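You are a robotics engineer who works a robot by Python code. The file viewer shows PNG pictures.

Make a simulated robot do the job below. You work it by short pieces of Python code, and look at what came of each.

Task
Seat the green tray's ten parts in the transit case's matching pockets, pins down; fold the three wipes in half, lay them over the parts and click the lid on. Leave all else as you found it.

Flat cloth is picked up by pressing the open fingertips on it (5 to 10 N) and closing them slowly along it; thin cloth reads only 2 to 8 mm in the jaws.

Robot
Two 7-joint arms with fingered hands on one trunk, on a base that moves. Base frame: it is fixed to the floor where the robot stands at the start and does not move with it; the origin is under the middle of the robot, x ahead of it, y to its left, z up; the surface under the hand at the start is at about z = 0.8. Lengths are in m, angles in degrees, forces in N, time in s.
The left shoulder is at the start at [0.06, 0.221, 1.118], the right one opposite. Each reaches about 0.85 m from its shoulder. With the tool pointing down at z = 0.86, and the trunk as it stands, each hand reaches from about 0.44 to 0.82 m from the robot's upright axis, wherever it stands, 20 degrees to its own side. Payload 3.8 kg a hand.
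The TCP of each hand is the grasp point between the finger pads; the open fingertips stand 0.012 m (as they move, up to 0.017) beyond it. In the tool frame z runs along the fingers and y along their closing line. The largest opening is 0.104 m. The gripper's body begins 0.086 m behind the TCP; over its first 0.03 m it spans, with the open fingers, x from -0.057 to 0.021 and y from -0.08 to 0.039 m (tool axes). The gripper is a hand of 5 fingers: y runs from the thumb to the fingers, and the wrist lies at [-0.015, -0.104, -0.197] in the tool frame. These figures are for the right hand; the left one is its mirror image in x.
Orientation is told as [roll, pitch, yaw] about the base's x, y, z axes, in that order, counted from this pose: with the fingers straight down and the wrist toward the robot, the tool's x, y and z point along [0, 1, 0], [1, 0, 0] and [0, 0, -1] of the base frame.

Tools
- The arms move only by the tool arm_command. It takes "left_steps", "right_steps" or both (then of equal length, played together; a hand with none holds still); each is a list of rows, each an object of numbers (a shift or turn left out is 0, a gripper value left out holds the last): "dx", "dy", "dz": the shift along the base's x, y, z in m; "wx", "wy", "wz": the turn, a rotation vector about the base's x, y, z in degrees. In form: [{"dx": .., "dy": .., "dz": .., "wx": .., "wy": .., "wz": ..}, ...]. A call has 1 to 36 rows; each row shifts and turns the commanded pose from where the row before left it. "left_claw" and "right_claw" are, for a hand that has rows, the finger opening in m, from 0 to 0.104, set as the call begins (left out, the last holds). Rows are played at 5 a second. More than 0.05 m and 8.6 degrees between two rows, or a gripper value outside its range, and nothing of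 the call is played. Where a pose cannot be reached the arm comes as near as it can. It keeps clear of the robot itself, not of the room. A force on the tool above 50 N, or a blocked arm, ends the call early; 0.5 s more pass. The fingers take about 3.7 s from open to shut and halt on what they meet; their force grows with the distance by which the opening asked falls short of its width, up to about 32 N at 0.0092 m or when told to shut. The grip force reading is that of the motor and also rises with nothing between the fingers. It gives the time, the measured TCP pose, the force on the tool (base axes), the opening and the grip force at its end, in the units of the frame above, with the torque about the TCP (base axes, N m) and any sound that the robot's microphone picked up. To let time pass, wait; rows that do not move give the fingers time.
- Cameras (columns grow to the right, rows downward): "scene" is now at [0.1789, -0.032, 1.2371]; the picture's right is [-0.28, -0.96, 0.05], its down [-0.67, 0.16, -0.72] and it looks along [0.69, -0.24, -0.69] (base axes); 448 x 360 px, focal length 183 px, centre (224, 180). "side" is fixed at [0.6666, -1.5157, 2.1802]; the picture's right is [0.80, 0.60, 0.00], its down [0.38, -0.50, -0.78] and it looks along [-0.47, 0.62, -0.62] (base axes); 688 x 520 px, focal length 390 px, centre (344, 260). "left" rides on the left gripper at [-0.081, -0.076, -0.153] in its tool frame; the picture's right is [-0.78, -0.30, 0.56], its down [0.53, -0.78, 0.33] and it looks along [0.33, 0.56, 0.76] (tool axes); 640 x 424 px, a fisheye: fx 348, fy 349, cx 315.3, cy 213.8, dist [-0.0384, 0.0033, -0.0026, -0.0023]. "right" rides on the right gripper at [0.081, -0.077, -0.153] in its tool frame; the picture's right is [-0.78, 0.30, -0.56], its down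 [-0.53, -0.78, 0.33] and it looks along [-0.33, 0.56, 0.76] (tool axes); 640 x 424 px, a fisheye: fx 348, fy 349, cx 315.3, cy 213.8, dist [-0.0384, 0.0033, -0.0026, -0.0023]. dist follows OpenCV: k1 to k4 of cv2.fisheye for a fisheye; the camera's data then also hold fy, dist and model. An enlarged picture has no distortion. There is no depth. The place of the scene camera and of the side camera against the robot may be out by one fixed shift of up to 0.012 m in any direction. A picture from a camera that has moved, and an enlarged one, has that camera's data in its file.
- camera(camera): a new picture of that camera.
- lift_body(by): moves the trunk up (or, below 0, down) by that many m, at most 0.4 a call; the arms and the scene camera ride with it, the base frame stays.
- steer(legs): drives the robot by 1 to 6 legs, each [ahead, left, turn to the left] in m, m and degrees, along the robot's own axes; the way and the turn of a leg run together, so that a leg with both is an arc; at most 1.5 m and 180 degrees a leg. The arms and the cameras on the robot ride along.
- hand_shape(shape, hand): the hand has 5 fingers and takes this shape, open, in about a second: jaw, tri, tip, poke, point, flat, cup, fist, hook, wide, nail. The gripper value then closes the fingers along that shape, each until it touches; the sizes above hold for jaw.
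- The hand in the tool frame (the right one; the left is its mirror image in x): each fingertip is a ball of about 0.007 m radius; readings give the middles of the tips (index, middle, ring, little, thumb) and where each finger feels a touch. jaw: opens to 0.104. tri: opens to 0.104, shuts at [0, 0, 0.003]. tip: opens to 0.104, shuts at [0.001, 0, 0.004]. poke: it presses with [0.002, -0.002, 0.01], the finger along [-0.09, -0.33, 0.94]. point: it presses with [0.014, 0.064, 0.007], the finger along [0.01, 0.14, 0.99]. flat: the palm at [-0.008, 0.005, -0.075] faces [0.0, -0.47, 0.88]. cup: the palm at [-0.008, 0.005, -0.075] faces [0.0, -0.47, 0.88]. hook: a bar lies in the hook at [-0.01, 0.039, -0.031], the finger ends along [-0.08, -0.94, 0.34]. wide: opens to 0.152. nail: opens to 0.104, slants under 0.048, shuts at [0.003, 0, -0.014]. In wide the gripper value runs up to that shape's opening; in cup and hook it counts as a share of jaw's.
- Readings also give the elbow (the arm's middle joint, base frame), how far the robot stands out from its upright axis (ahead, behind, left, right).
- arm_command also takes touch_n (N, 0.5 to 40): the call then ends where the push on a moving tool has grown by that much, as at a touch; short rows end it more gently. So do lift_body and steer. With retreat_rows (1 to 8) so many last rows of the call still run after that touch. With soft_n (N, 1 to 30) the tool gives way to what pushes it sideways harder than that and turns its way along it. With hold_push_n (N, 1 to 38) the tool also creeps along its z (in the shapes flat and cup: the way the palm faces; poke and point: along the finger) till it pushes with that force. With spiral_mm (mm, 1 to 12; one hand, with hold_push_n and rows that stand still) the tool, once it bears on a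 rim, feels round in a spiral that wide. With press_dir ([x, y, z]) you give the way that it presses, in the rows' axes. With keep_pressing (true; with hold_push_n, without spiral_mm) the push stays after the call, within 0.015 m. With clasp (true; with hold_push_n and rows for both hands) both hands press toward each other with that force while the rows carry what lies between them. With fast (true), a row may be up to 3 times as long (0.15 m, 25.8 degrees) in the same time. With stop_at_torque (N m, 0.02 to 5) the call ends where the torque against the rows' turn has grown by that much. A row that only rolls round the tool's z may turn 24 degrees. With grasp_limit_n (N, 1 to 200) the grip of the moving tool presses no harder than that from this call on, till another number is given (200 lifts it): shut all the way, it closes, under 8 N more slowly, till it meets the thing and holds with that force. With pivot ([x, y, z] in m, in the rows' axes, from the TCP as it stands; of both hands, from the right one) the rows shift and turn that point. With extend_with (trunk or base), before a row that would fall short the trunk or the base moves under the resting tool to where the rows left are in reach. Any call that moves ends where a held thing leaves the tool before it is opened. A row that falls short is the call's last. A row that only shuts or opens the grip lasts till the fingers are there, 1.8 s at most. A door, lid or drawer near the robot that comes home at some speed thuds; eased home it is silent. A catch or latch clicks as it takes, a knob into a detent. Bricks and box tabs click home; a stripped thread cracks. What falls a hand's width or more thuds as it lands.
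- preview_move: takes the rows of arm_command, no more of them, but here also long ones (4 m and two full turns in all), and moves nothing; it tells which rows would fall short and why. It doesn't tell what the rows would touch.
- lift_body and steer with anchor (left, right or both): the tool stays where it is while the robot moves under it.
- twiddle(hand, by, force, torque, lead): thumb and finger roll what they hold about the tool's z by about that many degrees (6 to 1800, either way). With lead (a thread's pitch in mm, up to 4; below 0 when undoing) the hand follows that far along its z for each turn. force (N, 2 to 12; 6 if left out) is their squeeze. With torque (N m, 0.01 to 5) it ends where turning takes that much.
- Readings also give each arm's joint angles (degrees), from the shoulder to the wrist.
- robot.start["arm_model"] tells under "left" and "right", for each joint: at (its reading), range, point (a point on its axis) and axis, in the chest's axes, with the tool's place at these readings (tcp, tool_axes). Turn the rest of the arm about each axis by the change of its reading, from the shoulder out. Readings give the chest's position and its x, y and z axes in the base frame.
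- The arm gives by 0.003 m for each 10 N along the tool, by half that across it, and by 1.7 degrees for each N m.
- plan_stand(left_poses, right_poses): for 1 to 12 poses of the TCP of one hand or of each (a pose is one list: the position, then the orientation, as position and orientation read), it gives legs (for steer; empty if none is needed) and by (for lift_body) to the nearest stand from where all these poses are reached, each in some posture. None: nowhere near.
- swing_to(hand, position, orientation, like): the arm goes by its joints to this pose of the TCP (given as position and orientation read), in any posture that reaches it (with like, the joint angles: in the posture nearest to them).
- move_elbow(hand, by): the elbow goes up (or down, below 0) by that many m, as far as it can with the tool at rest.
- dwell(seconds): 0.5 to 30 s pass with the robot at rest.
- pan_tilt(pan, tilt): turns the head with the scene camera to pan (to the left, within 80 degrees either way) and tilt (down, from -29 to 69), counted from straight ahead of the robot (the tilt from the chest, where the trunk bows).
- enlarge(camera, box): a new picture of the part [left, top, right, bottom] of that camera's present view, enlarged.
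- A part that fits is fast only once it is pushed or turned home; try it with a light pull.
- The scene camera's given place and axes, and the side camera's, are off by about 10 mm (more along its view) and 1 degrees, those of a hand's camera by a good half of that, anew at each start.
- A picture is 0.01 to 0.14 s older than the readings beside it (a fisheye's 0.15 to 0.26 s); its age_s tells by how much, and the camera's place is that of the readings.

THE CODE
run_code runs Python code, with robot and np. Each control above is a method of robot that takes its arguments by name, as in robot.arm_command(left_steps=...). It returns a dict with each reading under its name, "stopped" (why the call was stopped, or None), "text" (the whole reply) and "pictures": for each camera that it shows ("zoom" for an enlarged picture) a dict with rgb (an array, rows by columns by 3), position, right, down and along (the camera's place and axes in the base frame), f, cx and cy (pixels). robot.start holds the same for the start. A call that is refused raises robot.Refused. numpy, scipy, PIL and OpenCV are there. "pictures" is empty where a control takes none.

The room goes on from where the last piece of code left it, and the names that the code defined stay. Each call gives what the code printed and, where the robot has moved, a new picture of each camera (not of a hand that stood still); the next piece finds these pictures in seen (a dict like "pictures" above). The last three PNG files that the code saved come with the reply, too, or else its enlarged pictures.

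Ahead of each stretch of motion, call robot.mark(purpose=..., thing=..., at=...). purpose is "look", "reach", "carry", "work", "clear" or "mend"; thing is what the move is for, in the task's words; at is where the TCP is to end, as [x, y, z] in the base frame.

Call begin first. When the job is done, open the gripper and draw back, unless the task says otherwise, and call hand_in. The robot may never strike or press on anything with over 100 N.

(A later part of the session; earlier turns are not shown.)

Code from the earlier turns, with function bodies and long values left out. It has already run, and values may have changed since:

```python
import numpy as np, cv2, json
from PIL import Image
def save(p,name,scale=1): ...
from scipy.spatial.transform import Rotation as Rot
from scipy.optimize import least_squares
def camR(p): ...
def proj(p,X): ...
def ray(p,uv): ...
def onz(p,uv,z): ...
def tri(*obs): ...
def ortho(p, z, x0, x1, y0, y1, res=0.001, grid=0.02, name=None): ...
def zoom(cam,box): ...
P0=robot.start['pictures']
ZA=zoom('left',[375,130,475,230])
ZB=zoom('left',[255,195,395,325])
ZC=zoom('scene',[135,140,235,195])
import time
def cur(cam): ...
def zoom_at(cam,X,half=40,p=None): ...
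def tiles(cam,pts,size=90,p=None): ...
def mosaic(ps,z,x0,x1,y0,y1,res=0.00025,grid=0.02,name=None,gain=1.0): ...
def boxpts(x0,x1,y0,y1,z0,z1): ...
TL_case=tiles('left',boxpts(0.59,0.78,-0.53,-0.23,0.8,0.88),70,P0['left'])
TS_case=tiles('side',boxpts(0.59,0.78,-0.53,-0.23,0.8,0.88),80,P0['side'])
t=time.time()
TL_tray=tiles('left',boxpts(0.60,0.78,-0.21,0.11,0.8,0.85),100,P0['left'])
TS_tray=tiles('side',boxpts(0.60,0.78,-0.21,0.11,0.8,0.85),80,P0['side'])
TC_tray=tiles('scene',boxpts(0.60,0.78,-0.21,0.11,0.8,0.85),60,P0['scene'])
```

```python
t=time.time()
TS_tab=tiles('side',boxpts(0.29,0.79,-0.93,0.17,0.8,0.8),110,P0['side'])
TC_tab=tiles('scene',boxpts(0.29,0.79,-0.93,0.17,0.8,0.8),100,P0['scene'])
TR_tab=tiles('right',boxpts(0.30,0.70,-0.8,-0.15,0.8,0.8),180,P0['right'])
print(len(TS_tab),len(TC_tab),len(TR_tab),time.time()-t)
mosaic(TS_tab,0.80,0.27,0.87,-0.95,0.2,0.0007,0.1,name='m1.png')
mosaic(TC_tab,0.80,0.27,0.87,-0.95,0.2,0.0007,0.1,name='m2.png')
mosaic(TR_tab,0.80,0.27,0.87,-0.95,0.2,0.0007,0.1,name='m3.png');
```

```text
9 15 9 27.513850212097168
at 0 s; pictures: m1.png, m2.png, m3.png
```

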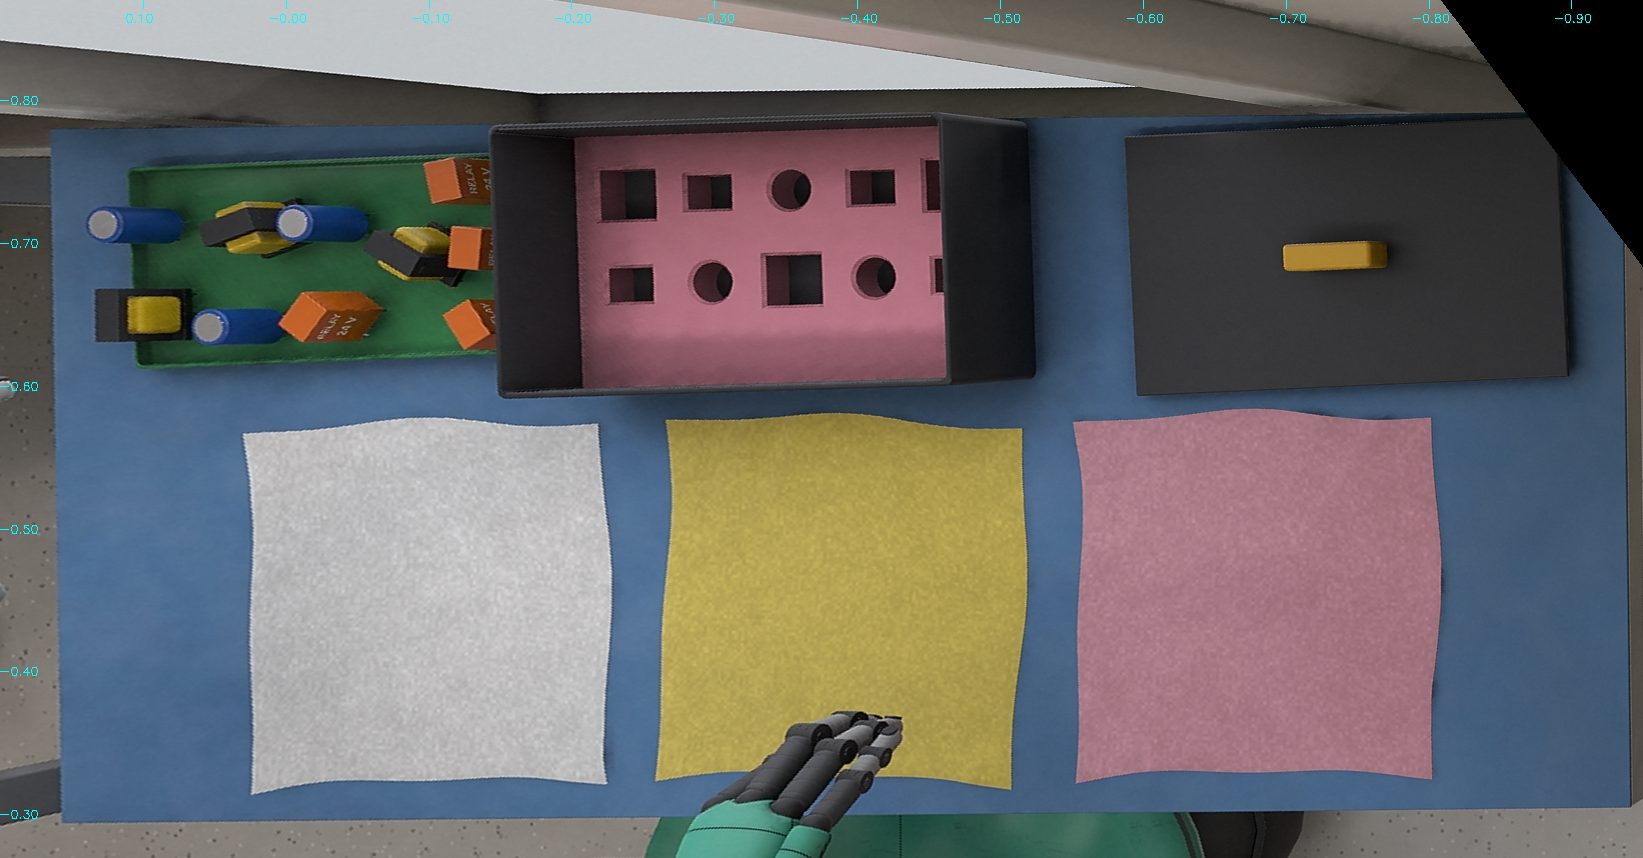

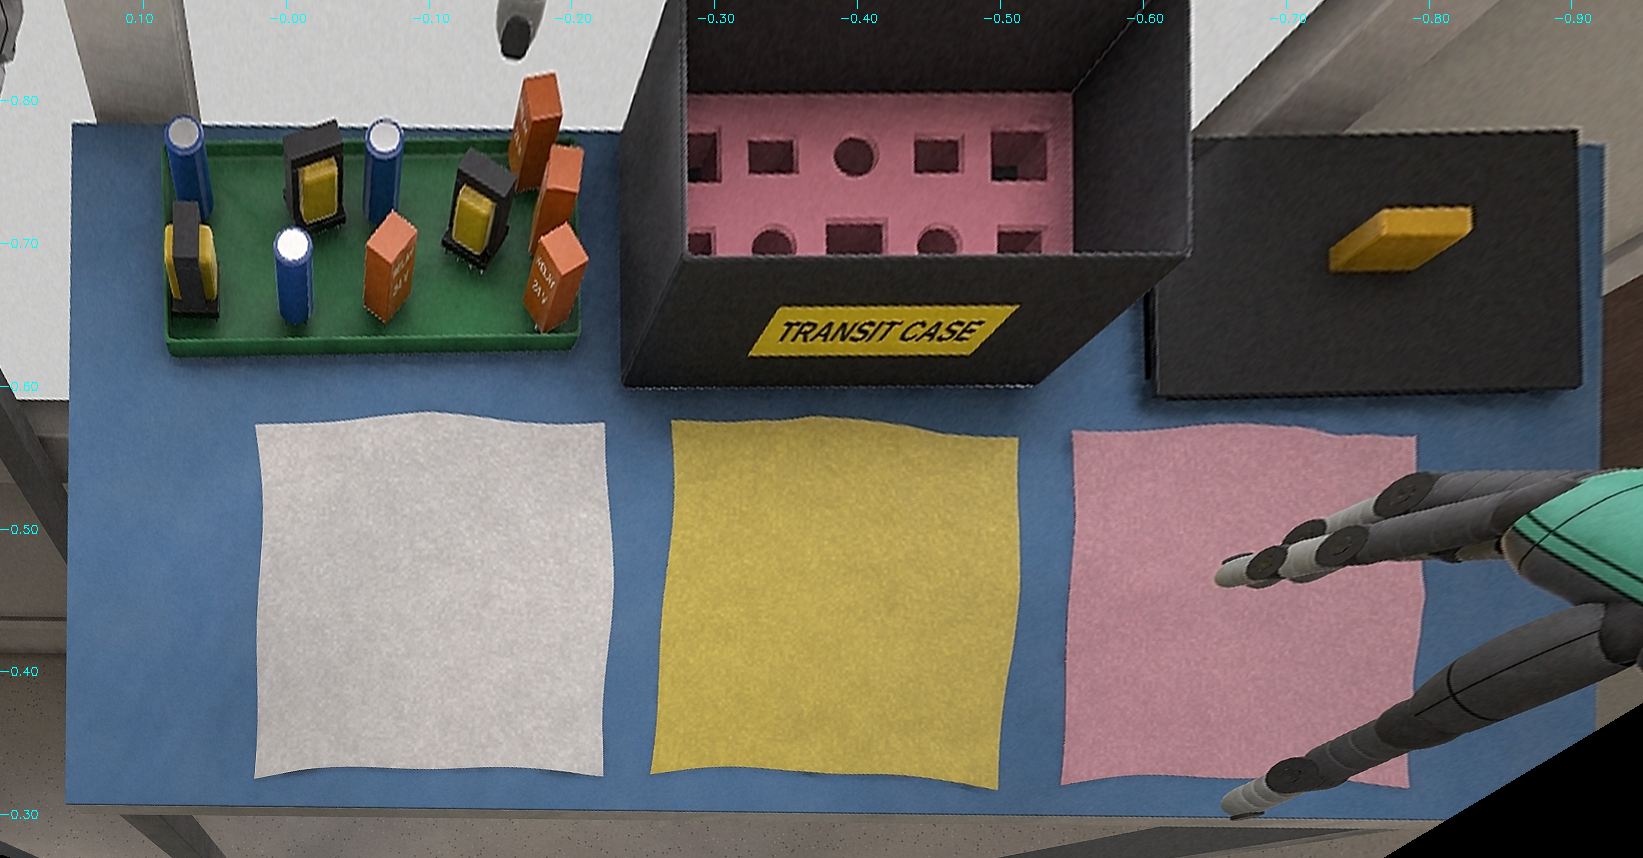

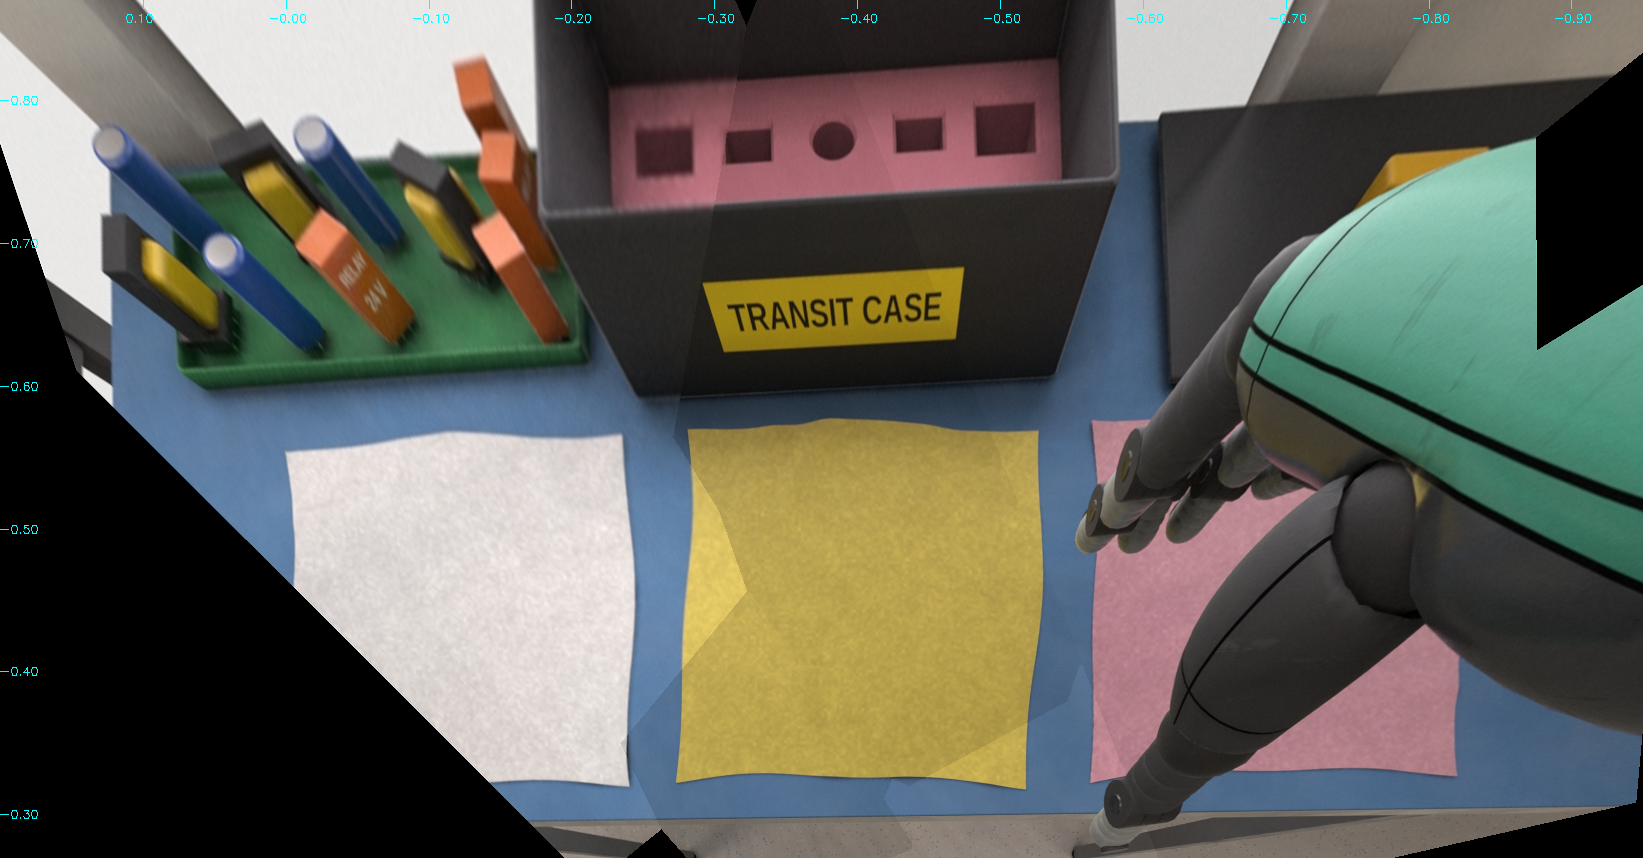

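```python
def mp(spec,cr):
    z,x1,y1,res=spec; return np.array([x1-cr[1]*res,y1-cr[0]*res,z])
SA=(0.8,.87,.2,.0007); SCs=(0.82,.82,-.21,.0003); ST=(0.84,.8,.13,.0003)
OBS=[]  # (camkey, name, dir in camera frame, sigma rad)
CAMS={k:dict(pos=np.array(P0[k]['position'],float),R=camR(P0[k])) for k in P0}
def add(cam,spec,d,px=1.5):
    for n,cr in d.items():
        X=mp(spec,cr); v=X-CAMS[cam]['pos']; L=np.linalg.norm(v)
        OBS.append((cam,n,CAMS[cam]['R']@v/L,max(px*spec[3],0.0004)/L))
def quad(n,l): return {n+str(i):p for i,p in enumerate(l) if p is not None}
add('side',SA,{**quad('w',[(244,434),(598,423),(607,783),(252,794)]),**quad('y',[(666,420),(1022,428),(1011,789),(655,780)]),**quad('p',[(1073,422),(1431,417),(1432,779),(1076,782)]),'tab0':(51,129),'tab3':(62,822),'lid0':(1126,138),'lid3':(1137,395),'lid2':(1568,376),'knob0':(1283,245),'knob1':(1372,241)})
add('scene',SA,{**quad('w',[(255,424),(605,422),(603,776),(254,778)]),**quad('y',[(671,420),(1018,437),(998,790),(650,774)]),**quad('p',[(1072,430),(1417,436),(1409,788),(1060,785)]),'tab0':(72,123),'tab3':(66,803),'lid3':(1157,395),'lid2':(1582,386),'knob0':(1384,208),'knob1':(1473,206),**quad('lab',[(778,306),(1021,304),(972,355),(748,356)]),'foam1':(1073,93)})
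add('right',SA,{**quad('w',[(286,452),(623,434),(629,787)]),**quad('y',[(688,429),(1038,430),(1026,789),(676,783)]),**quad('p',[(1091,420),None,(1457,776),(1090,783)]),'lid0':(1160,114),'foam0':(610,86),'foam1':(1058,58),**quad('lab',[(702,283),(964,267),(956,339),(724,352)]),'c1':(111,145),'c2':(223,253),'c3':(313,135)})
add('left',SCs,{**quad('lab',[(356,721),(907,705),(826,743),(319,758)]),'foam1':(1045,144),
 **quad('B1_',[(109,243),(250,239),(252,367),(112,371)]),**quad('B2_',[(310,255),(425,252),(427,344),(313,347)]),**quad('B4_',[(685,244),(802,241),(804,332),(688,335)]),**quad('F1_',[(128,467),(243,464),(245,556),(131,559)]),**quad('F3_',[(490,438),(632,435),(635,564),(493,568)])})
add('side',SCs,{'foam0':(37,158),**quad('B1_',[(84,232),(225,229),(228,351),(88,355)]),**quad('B2_',[(284,239),(399,237),(401,327),(287,331)]),**quad('B4_',[(658,228),(774,226),(776,317),(661,321)]),**quad('F1_',[(105,453),(219,451),(221,541),(108,544)]),**quad('F3_',[(464,424),(605,420),(608,547),(468,551)])},2)
add('left',ST,{'c1':(187,308),'c2':(426,542),'c3':(619,306),'w0':(410,830),**quad('Ra',[(640,463),(694,504),(640,577),(584,535)]),**quad('Rb',[(916,172),(983,158),(1001,249),(933,263)]),**quad('Rc',[(978,314),(1047,321),(1038,412),(969,405)]),**quad('Rd',[(1015,480),(1063,558),(1005,594),(957,516)]),**quad('Ta',[None,(222,456),(222,576)]),**quad('Tb',[(402,312),(515,270),(533,320),(420,363)]),**quad('Tc',[(803,324),(906,384),(881,428),(777,369)]),'Rabot':(674,626)})
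add('side',ST,{'c1':(165,295),'c2':(404,528),'c3':(595,291),**quad('Ra',[(620,447),(674,489),(619,562),(563,520)]),**quad('Rb',[(891,157),(959,143),(978,233),(909,248)]),**quad('Rc',[(955,298),(1024,303),(1016,396),(946,390)]),**quad('Rd',[(993,464),(1042,542),(984,578),(935,500)]),**quad('Ta',[(148,440),(200,440),(201,559),(149,559)]),**quad('Tb',[(380,297),(492,255),(510,304),(398,346)]),**quad('Tc',[(780,308),(884,367),(858,413),(754,353)]),'Rabot':(750,560)})
add('scene',ST,{'c1':(226,257),'c2':(458,495),'c3':(652,266),**quad('Ra',[(670,423),(722,464),(667,535),(613,494)]),**quad('Rb',[(947,142),(1014,130),(1030,219),(962,231)]),**quad('Rc',[(1006,283),(1075,292),(1063,380),(994,372)]),**quad('Rd',[(1039,448),(1085,525),(1027,559),(982,482)]),**quad('Ta',[(204,405),(255,406),(255,523),(203,522)]),**quad('Tb',[(438,268),(549,229),(565,277),(454,316)]),**quad('Tc',[(833,290),(935,351),(908,394),(806,333)]),'Rabot':(655,662)})
def group(n):
    if n[0] in 'wyp' and len(n)==2: return 'cloth'
    if n.startswith('tab'): return 'table'
    if n[0]=='c': return 'cap'
    if n=='Rabot': return None
    if n[0]=='R': return 'rel'
    if n[0]=='T': return 'tra'
    if n[0] in 'BF' or n.startswith('foam'): return 'foam'
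    if n.startswith('lid'): return 'lid'
    if n.startswith('knob'): return 'knob'
def bundle():
    names=sorted({o[1] for o in OBS}); cams=list(CAMS); groups=sorted({group(n) for n in names}-{None})
    X0=[]
    for n in names:
        A=np.zeros((3,3)); b=np.zeros(3)
        for c,m,d,s in OBS:
            if m==n:
                w=CAMS[c]['R'].T@d; M=np.eye(3)-np.outer(w,w); A+=M; b+=M@CAMS[c]['pos']
        X0.append(np.linalg.solve(A+np.diag([0,0,1e-4]),b+[0,0,0.82e-4]))
    x0=np.r_[np.zeros(6*len(cams)),np.ravel(X0),np.full(len(groups),0.82)]
    ci=np.array([cams.index(o[0]) for o in OBS]); ni=np.array([names.index(o[1]) for o in OBS]); D=np.array([o[2] for o in OBS]); S=np.array([o[3] for o in OBS])
    sig={'left':(0.004,0.4),'right':(0.004,0.4),'scene':(0.008,0.7),'side':(0.010,0.7)}
    def un(x):
        c=x[:6*len(cams)].reshape(-1,6); X=x[6*len(cams):6*len(cams)+3*len(names)].reshape(-1,3); return c,X,x[-len(groups):]
    def f(x):
        c,X,g=un(x)
        Rs=np.array([CAMS[k]['R']@Rot.from_rotvec(c[i,3:]).as_matrix().T for i,k in enumerate(cams)]); ps=np.array([CAMS[k]['pos'] for k in cams])+c[:,:3]
        v=np.einsum('nij,nj->ni',Rs[ci],X[ni]-ps[ci]); v/=np.linalg.norm(v,axis=1)[:,None]
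        r=[((v-D)/S[:,None]).ravel()]
        for i,k in enumerate(cams): r+= [c[i,:3]/sig[k][0],c[i,3:]/np.radians(sig[k][1])]
        r.append([(X[i,2]-g[groups.index(group(n))])/0.0003 for i,n in enumerate(names) if group(n)])
        return np.concatenate(r)
    sol=least_squares(f,x0,loss='soft_l1',f_scale=2.0,x_scale=0.001); c,X,g=un(sol.x)
    r=f(sol.x)[:3*len(OBS)].reshape(-1,3); e=np.linalg.norm(r,axis=1)
    print('rms',np.sqrt((e**2).mean()),[(OBS[i][:2],round(e[i],1)) for i in np.argsort(-e)[:5]])
    for i,k in enumerate(cams): print(k,np.round(c[i,:3]*1000,1),np.round(np.degrees(c[i,3:]),2))
    print(dict(zip(groups,np.round(g,4))))
    return dict(zip(names,X)),dict(zip(cams,c))
PT,CC=bundle()
np.set_printoptions(suppress=True,precision=4,linewidth=150)
def rect(n):
    q=np.array([PT[n+str(i)] for i in range(4)]); a=(q[1]-q[0]+q[2]-q[3])/2; b=(q[3]-q[0]+q[2]-q[1])/2
    if np.linalg.norm(a)<np.linalg.norm(b): a,b=b,a
    return q.mean(0),np.linalg.norm(a),np.linalg.norm(b),(np.degrees(np.arctan2(a[1],a[0]))+90)%180-90
for n in ['Ra','Rb','Rc','Rd','Ta','Tb','Tc','B1_','B2_','B4_','F1_','F3_','w','y','p']: print(n,*[np.round(v,4) for v in rect(n)])
for n in PT:
    if n[0] in 'cwypkl' or n.startswith('tab') or n.startswith('foam') or n=='Rabot': print(n,PT[n])
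```

```text
rms 0.41478936971399555 [(('side', 'Rabot'), np.float64(1.4)), (('side', 'B1_1'), np.float64(1.3)), (('left', 'B1_1'), np.float64(1.1)), (('right', 'foam0'), np.float64(1.0)), (('side', 'B1_0'), np.float64(1.0))]
scene [-12.7  -2.    5.2] [-0.13  0.14  1.11]
right [-1.9  3.4  0.5] [ 1.2   0.1  -0.12]
left [ 4.7 -2.2 -0.5] [ 0.07  0.1  -0.06]
side [ 1.8 -3.5 -8. ] [ 0.08  0.28 -0.14]
{'cap': np.float64(0.8413), 'cloth': np.float64(0.7964), 'foam': np.float64(0.8215), 'knob': np.float64(0.8292), 'lid': np.float64(0.8051), 'rel': np.float64(0.8408), 'table': np.float64(0.7946), 'tra': np.float64(0.8407)}
Ra [ 0.6474 -0.0643  0.8408] 0.0273 0.0205 -37.3187
Rb [ 0.7395 -0.1595  0.8409] 0.0275 0.0207 10.9418
Rc [ 0.6942 -0.1744  0.8408] 0.0274 0.0209 -6.0499
Rd [ 0.6422 -0.175   0.8409] 0.0273 0.0203 31.6121
Ta [0.6491 0.0684 0.8407] 0.0356 0.0156 0.509
Tb [ 0.7084 -0.0129  0.8407] 0.0358 0.0156 -69.4982
Tc [ 0.6903 -0.1247  0.8408] 0.0358 0.0155 60.1257
B1_ [ 0.7304 -0.2657  0.8215] 0.0419 0.0374 -88.5694
B2_ [ 0.7323 -0.3216  0.8214] 0.0341 0.0273 -88.617
B4_ [ 0.7354 -0.4335  0.8215] 0.0346 0.0273 -88.6812
F1_ [ 0.6691 -0.2674  0.8214] 0.0341 0.0272 -88.733
F3_ [ 0.6721 -0.3792  0.8215] 0.0422 0.0383 -88.6418
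w [ 0.4426 -0.0996  0.7964] 0.2524 0.2492 0.8999
y [ 0.4449 -0.3893  0.7964] 0.2526 0.2491 -2.1056
p [ 0.4475 -0.6794  0.7964] 0.2526 0.2497 -0.1141
Rabot [ 0.6302 -0.0642  0.8045]
c1 [0.7104 0.0704 0.8413]
c2 [ 0.6406 -0.0008  0.8413]
c3 [ 0.7111 -0.0583  0.8412]
foam0 [ 0.7703 -0.2311  0.8216]
foam1 [ 0.7778 -0.5227  0.8215]
knob0 [ 0.6946 -0.7215  0.8292]
knob1 [ 0.6975 -0.7816  0.8291]
lab0 [ 0.5956 -0.3059  0.8523]
lab1 [ 0.5996 -0.4565  0.8525]
lab2 [ 0.5996 -0.4573  0.822 ]
lab3 [ 0.5954 -0.3065  0.8221]
lid0 [ 0.7698 -0.5977  0.8051]
lid2 [ 0.6039 -0.9043  0.8051]
lid3 [ 0.5913 -0.6051  0.8051]
p0 [ 0.5727 -0.5549  0.7965]
p1 [ 0.5749 -0.8045  0.7964]
p2 [ 0.3224 -0.8041  0.7965]
p3 [ 0.3199 -0.5542  0.7964]
tab0 [0.7786 0.162  0.7946]
tab3 [0.2933 0.1576 0.7946]
w0 [0.5653 0.027  0.7964]
w1 [ 0.5722 -0.2223  0.7964]
w2 [ 0.3197 -0.2261  0.7964]
w3 [0.3131 0.0228 0.7964]
y0 [ 0.5744 -0.2696  0.7964]
y1 [ 0.5679 -0.5183  0.7964]
y2 [ 0.3155 -0.5094  0.7964]
y3 [ 0.3219 -0.2599  0.7964]
at 0 s; pictures: none, as the robot has not moved
```

```python
a=zoom('side',[405,300,465,365]); b=zoom('side',[350,200,500,400]); c=zoom('scene',[150,30,250,150])
```

```text
at 0 s; pictures: 083_zoom.png, 084_zoom.png, 085_zoom.png
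```

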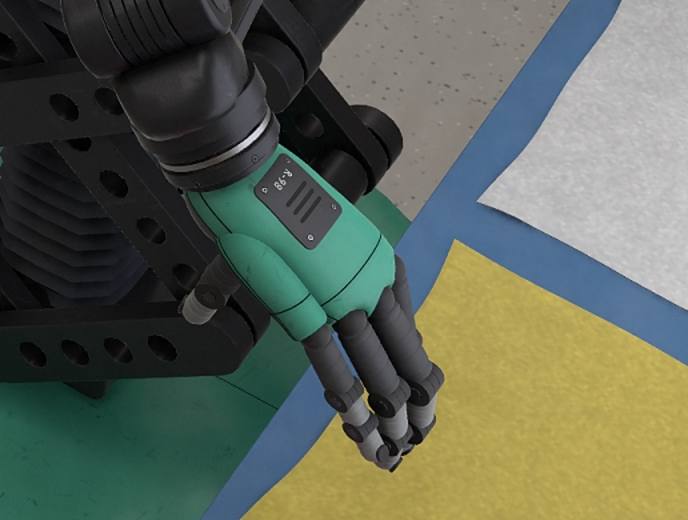

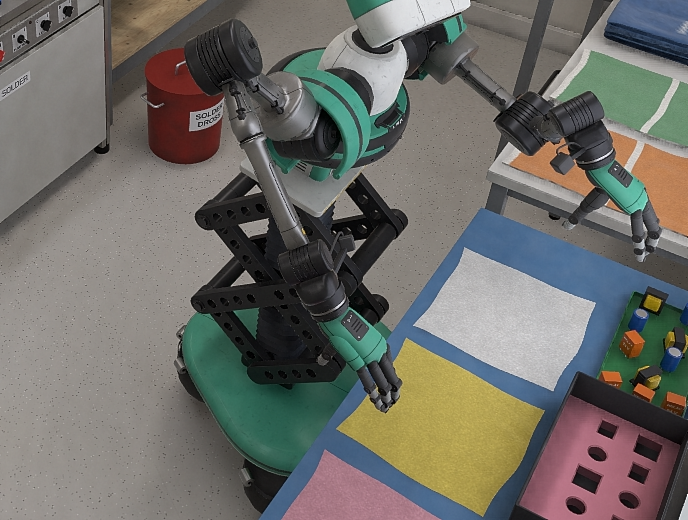

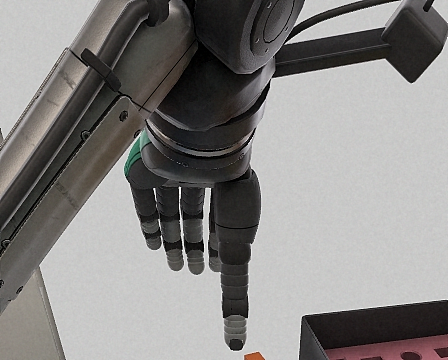

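```python
R0=np.array([[0,1,0],[1,0,0],[0,0,-1.]]).T   # columns: tool x,y,z in base
def o2R(o): return Rot.from_euler('xyz',o,degrees=True).as_matrix()@R0
def R2o(R): return Rot.from_matrix(R@R0.T).as_euler('xyz',degrees=True)
AM=robot.start['arm_model']
def fk(hand,q,st=None,full=False):
    st=st or S
    m=AM[hand]; R=np.eye(3); t=np.zeros(3); pts=[]
    for a,p,ax,qi in zip(m['at'],m['point'],m['axis'],q):
        p=np.array(p); pts.append(R@p+t)
        Ri=Rot.from_rotvec(np.array(ax)/np.linalg.norm(ax)*np.radians(qi-a)).as_matrix()
        t=t+R@(p-Ri@p); R=R@Ri
    C=np.array(st['chest axes']).T; c=np.array(st['chest position'])
    P=C@(R@np.array(m['tcp'])+t)+c; RR=C@R@np.array(m['tool_axes']).T
    if full: return P,RR,np.array(pts)@C.T+c
    return P,RR
S=robot.start
for h in ('left','right'):
    P,R=fk(h,S[h+'_joint angles']); print(P,R2o(R))
def ik(hand,P,o,q0,st=None,w=0.002):
    Rt=o2R(o); rg=np.array(AM[hand]['range']); q0=np.clip(q0,rg[:,0]+1.1,rg[:,1]-1.1)
    def f(q):
        p,R=fk(hand,q,st); return np.r_[(p-P)*1000,np.degrees(Rot.from_matrix(R@Rt.T).as_rotvec())*2,(q-q0)*w]
    s=least_squares(f,q0,bounds=(rg[:,0]+1,rg[:,1]-1)); e=f(s.x)
    return s.x,np.linalg.norm(e[:3]),np.linalg.norm(e[3:6])/2
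def pv(hand,poses,st=None):
    st=st or S
    p=np.array(st[hand+'_position']); R=o2R(st[hand+'_orientation']); rows=[]
    for P,o in poses:
        Rn=o2R(o); w=np.degrees(Rot.from_matrix(Rn@R.T).as_rotvec()); d=np.array(P)-p
        rows.append(dict(zip(('dx','dy','dz','wx','wy','wz'),map(float,np.r_[d,w])))); p=np.array(P); R=Rn
    return robot.preview_move(**{hand+'_steps':rows})
r=pv('right',[([0.69,-0.125,0.95],[0,0,-30]),([0.69,-0.125,0.835],[0,0,-30]),([0.69,-0.125,0.93],[0,0,-30]),([0.73,-0.266,0.93],[0,0,1]),([0.73,-0.266,0.835],[0,0,1]),([0.737,-0.49,0.93],[0,0,1]),([0.737,-0.49,0.835],[0,0,1]),([0.71,0.07,0.93],[0,0,1]),([0.71,0.07,0.835],[0,0,1])])
print(r['text'])
r=pv('left',[([0.69,-0.125,0.95],[0,0,-30]),([0.69,-0.125,0.835],[0,0,-30]),([0.69,-0.125,0.93],[0,0,-30]),([0.73,-0.266,0.93],[0,0,1]),([0.73,-0.266,0.835],[0,0,1]),([0.737,-0.49,0.93],[0,0,1]),([0.737,-0.49,0.835],[0,0,1]),([0.71,0.07,0.93],[0,0,1]),([0.71,0.07,0.835],[0,0,1])])
print(r['text'])
```

```text
[ 0.5438 -0.0915  1.0426] [ 0.1551 -0.2597 -0.3991]
[ 0.3278 -0.4993  0.9339] [-0.3489 -0.2107  0.1551]
right hand would fall short: row 1, 2, 3, 4, 5, 6, 7, 8, 9 (row 1: joint 2, 7 at its end (1 is at the shoulder); short by 0.436 m and 26.0 degrees; another posture of the arm reaches the last pose; with extend_with the robot looks for a place from which the rows are in reach)
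right fingertips at the last pose, as now bent (base frame): [[0.768, 0.077, 0.833], [0.769, 0.06, 0.832], [0.769, 0.043, 0.836], [0.767, 0.028, 0.855], [0.651, 0.069, 0.833]]
left hand would fall short: row 4, 5, 6, 7, 8 (row 4: joint 2 at its end (1 is at the shoulder); short by 0.133 m and 28.0 degrees; another posture of the arm reaches the last pose; with extend_with the robot looks for a place from which the rows are in reach)
left fingertips at the last pose, as now bent (base frame): [[0.768, 0.065, 0.832], [0.768, 0.082, 0.831], [0.769, 0.099, 0.835], [0.766, 0.114, 0.854], [0.651, 0.069, 0.833]]
at 0 s; pictures: scene, side
```

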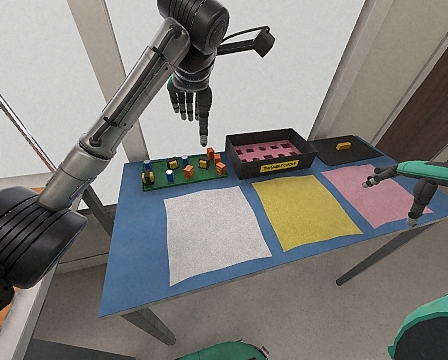

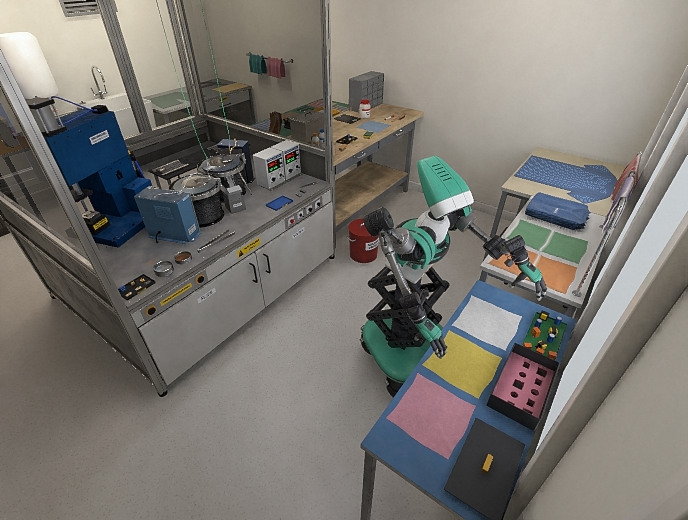

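```python
def shifted(st,dx=0,dy=0,dz=0):
    d=dict(st); d['chest position']=np.array(st['chest position'])+[dx,dy,dz]; return d
rng=np.random.default_rng(0)
def allik(hand,P,o,st=None,n=25):
    rg=np.array(AM[hand]['range']); out=[]
    for i in range(n):
        q,e,a=ik(hand,P,o,rng.uniform(rg[:,0]+2,rg[:,1]-2),st)
        if e<1 and a<0.5: out.append(q)
    return out
def margin(hand,q):
    rg=np.array(AM[hand]['range']); return np.minimum(q-rg[:,0],rg[:,1]-q)
for hand,P,o in (('right',[0.66,-0.25,0.835],[0,0,0]),('left',[0.66,0.25,0.835],[0,0,0])):
    L=allik(hand,P,o,n=30)
    for q in sorted(L,key=lambda q:(q[5]>0,q[2])): print(hand,np.round(q),np.round(fk(hand,q,full=True)[2][3],2),round(margin(hand,q).min()))
```

```text
right [ 66.  44. -55.  83.  46. -65.  33.] [ 0.26 -0.41  1.01] 50
right [ 63.  42. -50.  83.  43. -67.  31.] [ 0.26 -0.4   0.99] 48
right [ 46.  12.  -5.  83.  12. -81.   4.] [ 0.25 -0.28  0.9 ] 34
right [ 46.   5.   2.  83.   5. -82.  -3.] [ 0.25 -0.25  0.9 ] 28
right [ 46.   3.   4.  83.   4. -82.  -4.] [ 0.25 -0.24  0.9 ] 26
right [-64. 137.  52.  83.  74. -37.  54.] [ 0.29 -0.4   1.16] 2
right [-65. 137.  53.  83.  74. -38.  53.] [ 0.29 -0.4   1.16] 1
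right [125. -22. 146.  82. -82. -30. -71.] [ 0.32 -0.13  1.21] 1
right [ 103.   48. -109.   83. -114.   46. -131.] [ 0.28 -0.42  1.12] 38
right [ 100.   48. -104.   83. -116.   48. -132.] [ 0.28 -0.42  1.11] 40
right [  71.   46.  -62.   83. -131.   62. -144.] [ 0.26 -0.41  1.02] 28
right [  53.   32.  -30.   83. -148.   74. -158.] [ 0.25 -0.36  0.95] 14
right [  51.   29.  -25.   83. -151.   75. -162.] [ 0.25 -0.35  0.94] 10
right [ 55. -22.  34.  83. 157.  78. 152.] [ 0.27 -0.13  0.94] 1
right [125. -22. 146.  82.  98.  30. 109.] [ 0.32 -0.13  1.21] 1
right [125. -22. 146.  82.  98.  30. 109.] [ 0.32 -0.13  1.21] 1
left [ 119.   41. -133.   83.   76.  -35.   55.] [0.29 0.4  1.17] 14
left [ 114.   44. -125.   83.   73.  -39.   53.] [0.28 0.41 1.16] 22
left [ 110.   46. -119.   83.   70.  -41.   51.] [0.28 0.41 1.14] 28
left [ 109.   46. -118.   83.   70.  -42.   51.] [0.28 0.41 1.14] 29
left [ 96.  49. -98.  83.  62. -50.  46.] [0.27 0.42 1.1 ] 49
left [ 85.  49. -83.  83.  57. -55.  42.] [0.27 0.42 1.07] 60
left [ 75.  47. -69.  83.  52. -60.  38.] [0.26 0.42 1.04] 55
left [ 62.  41. -47.  83.  42. -68.  30.] [0.26 0.4  0.99] 47
left [ 49.  24. -19.  83.  24. -78.  14.] [0.25 0.33 0.92] 37
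left [ 48.  20. -14.  83.  20. -79.  11.] [0.25 0.31 0.92] 36
left [ 47.  19. -13.  83.  19. -79.  10.] [0.25 0.31 0.91] 36
left [ 47.  -3.  11.  83.  -3. -82. -10.] [0.26 0.21 0.9 ] 20
left [-54. 146.  33.  83.  84. -27.  57.] [0.3  0.37 1.21] 1
left [-54. 146.  33.  83.  84. -27.  57.] [0.3  0.37 1.21] 1
left [ 126.   35. -146.   83.  -96.   27. -123.] [0.3  0.37 1.2 ] 1
left [ 118.   42. -131.   83. -105.   36. -126.] [0.29 0.4  1.17] 16
left [ 106.   47. -113.   83. -112.   44. -130.] [0.28 0.42 1.13] 34
left [ 55. -22.  34.  83. 157.  78. 152.] [0.27 0.13 0.94] 1
left [125. -22. 146.  82.  98.  30. 109.] [0.32 0.13 1.22] 1
at 0 s; pictures: none, as the robot has not moved
```

```python
robot.mark(purpose='reach',thing="the green tray's parts",at=[0.544,-0.092,1.042])
S=robot.hand_shape(shape='tip',hand='left'); print(S['text'])
pl=cur('left'); ps=cur('scene'); pd=cur('side')
tcp=np.array(S['left_position'])
a=zoom_at('side',tcp+[0,0,0.04],28,pd); b=zoom_at('scene',tcp+[0,0,0.04],45,ps)
save(a,'a.png',1.3); save(b,'b.png',2); save(pl,'c.png',1.5)
```

```text
time: 0.9
left_position: [0.5441, -0.0915, 1.0422]
left_orientation: [0.2, -0.2, -0.4]
left_wrist_force: [0.1, 0.0, 0.0]
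left_ft_torque: [0.0, 0.01, 0.0]
left_finger_gap: 0.1033
left_grip_force: 0.0
left_shape: tip
left_fingertips: [[-0.001, 0.0579, 0.0036], [0.0092, -0.0035, -0.0429], [0.0248, -0.0083, -0.0496], [0.0363, -0.0084, -0.0554], [0.0003, -0.0586, 0.0022]]
left_joint angles: [78.5, -8.4, -44.7, 85.3, 17.5, -112.6, 49.6]
left_elbow: [0.3329, 0.158, 1.0332]
right_position: [0.3277, -0.4989, 0.9326]
right_orientation: [-0.3, -0.1, 0.2]
right_wrist_force: [0.1, 0.0, 0.1]
right_ft_torque: [0.0, 0.02, 0.0]
right_finger_gap: 0.1036
right_grip_force: 0.0
right_shape: jaw
right_fingertips: [[0.0059, 0.0571, 0.0034], [-0.0105, 0.0589, 0.0043], [-0.0283, 0.0594, 0.0002], [-0.0431, 0.0568, -0.019], [0.0006, -0.0587, 0.0015]]
right_joint angles: [30.4, 146.8, -59.7, 126.2, -3.2, 16.9, 117.7]
right_elbow: [-0.0061, -0.403, 1.3388]
trunk travel left (down, up): [-0.199, 0.258]
robot x, y, heading: [0.0025, -0.0, 0.2]
stands out: [0.61, 0.32, 0.29, 0.56]
chest position: [0.0204, -0.0003, 1.1249]
chest axes: [[0.9848, 0.0, -0.1736], [0.0, 1.0, 0.0001], [0.1736, -0.0001, 0.9848]]
head pan, tilt: [-16.7, 34.0]
at 1 s; pictures: scene, side, a.png, b.png, c.png
```

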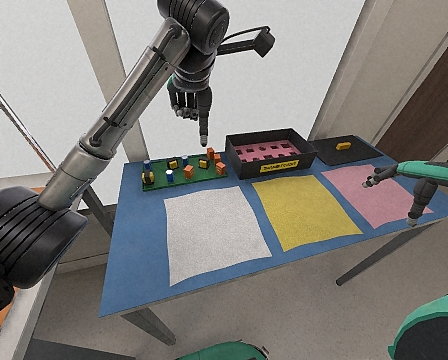

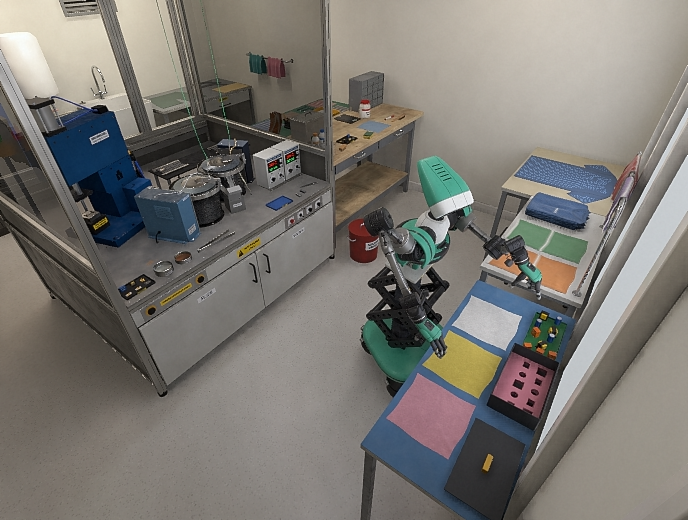

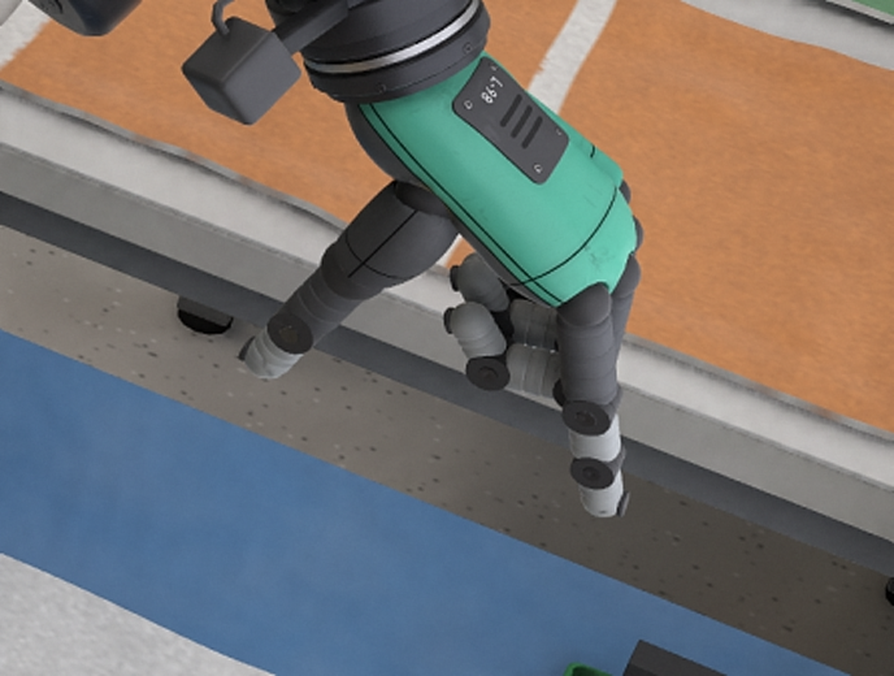

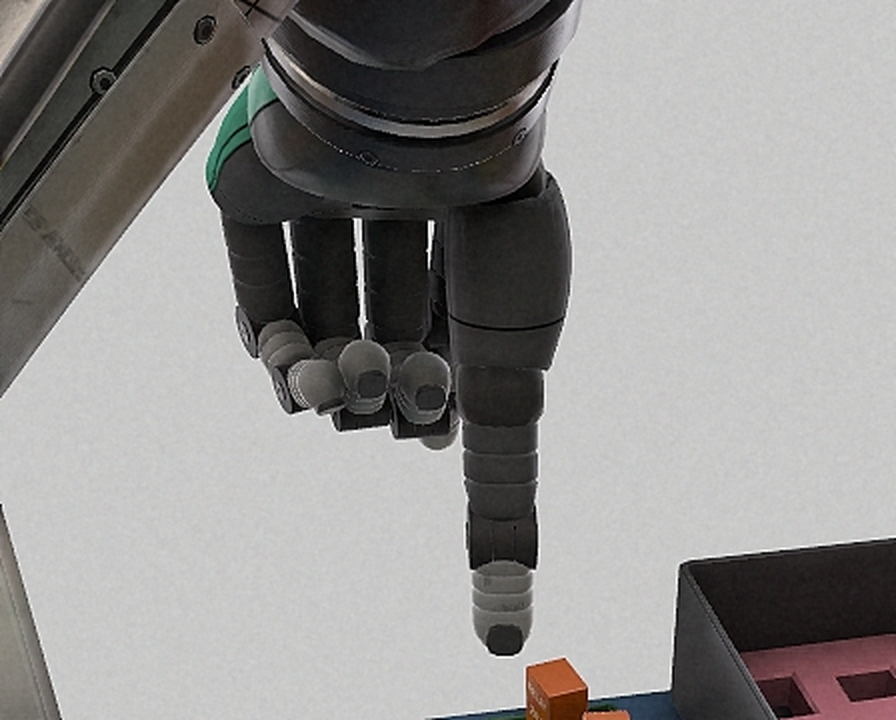

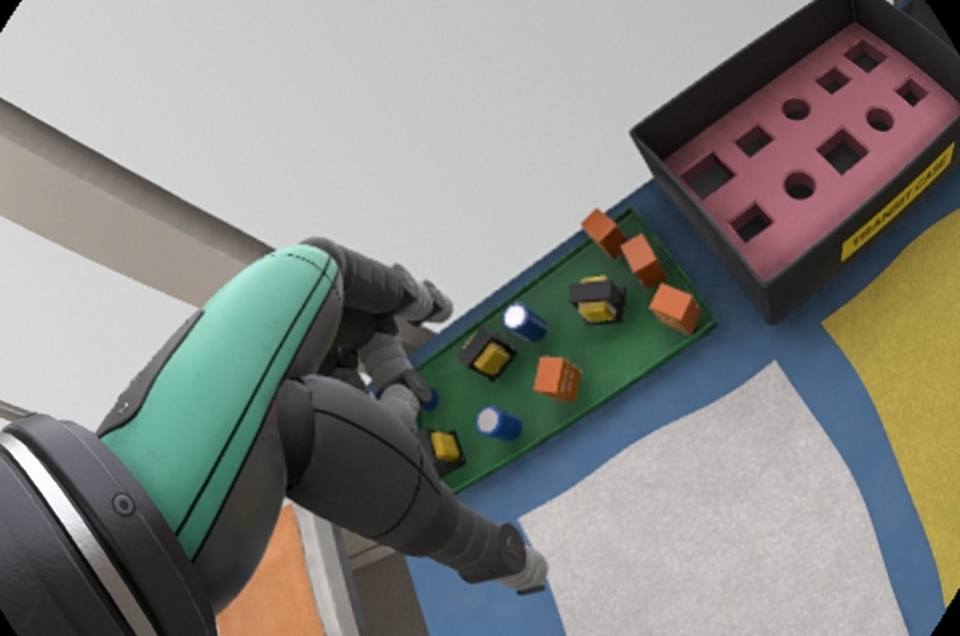

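```python
def corr(p,c):
    q=dict(p); q['position']=np.array(p['position'])+c[:3]; R=camR(p)@Rot.from_rotvec(c[3:]).as_matrix().T
    q['right'],q['down'],q['along']=R; return q
def plane(ps,O,U,V,u0,u1,v0,v1,res=0.0002,grid=0.01,name=None,gain=1.3):
    us=np.arange(u0,u1,res); vs=np.arange(v0,v1,res); UU,VV=np.meshgrid(us,vs)
    G=np.array(O)+UU[...,None]*np.array(U)+VV[...,None]*np.array(V)
    out=np.zeros(UU.shape+(3,),np.uint8); best=np.zeros(UU.shape)
    for p in ps:
        uv=proj(p,G).astype(np.float32); H,W=p['rgb'].shape[:2]
        m=np.minimum(np.minimum(uv[...,0],W-1-uv[...,0]),np.minimum(uv[...,1],H-1-uv[...,1]))
        im=cv2.remap(p['rgb'],uv[...,0]-0.5,uv[...,1]-0.5,cv2.INTER_CUBIC); k=m>best; out[k]=im[k]; best[k]=m[k]
    out=(255*(out/255.)**(1/gain)).astype(np.uint8)
    if grid:
        ov=out.copy()
        for u in np.arange(np.ceil(u0/grid)*grid,u1,grid):
            c=int(round((u-u0)/res)); cv2.line(ov,(c,0),(c,out.shape[0]),(0,255,255),1); cv2.putText(out,'%d'%round(u*1000),(c+2,12),0,0.4,(0,255,255),1)
        for v in np.arange(np.ceil(v0/grid)*grid,v1,grid):
            r=int(round((v-v0)/res)); cv2.line(ov,(0,r),(out.shape[1],r),(0,255,255),1); cv2.putText(out,'%d'%round(v*1000),(2,r-2),0,0.4,(0,255,255),1)
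        out=cv2.addWeighted(out,0.75,ov,0.25,0)
    if name: Image.fromarray(out).save(name)
    return out
Rl=o2R(S['left_orientation'])
plane([corr(a,CC['side'])],tcp-0.008*Rl[:,0],Rl[:,1],Rl[:,2],-0.09,0.09,-0.13,0.03,name='a.png')
m1=mosaic([corr(p,CC['side']) for p in TS_case+TS_tray],0.88,0.57,0.80,-0.55,-0.2,0.0004,gain=1.6,name='b.png')
m2=mosaic([corr(p,CC['left']) for p in TL_case],0.88,0.57,0.80,-0.55,-0.2,0.0004,gain=1.6,name='c.png')
```

```text
at 1 s; pictures: a.png, b.png, c.png
```

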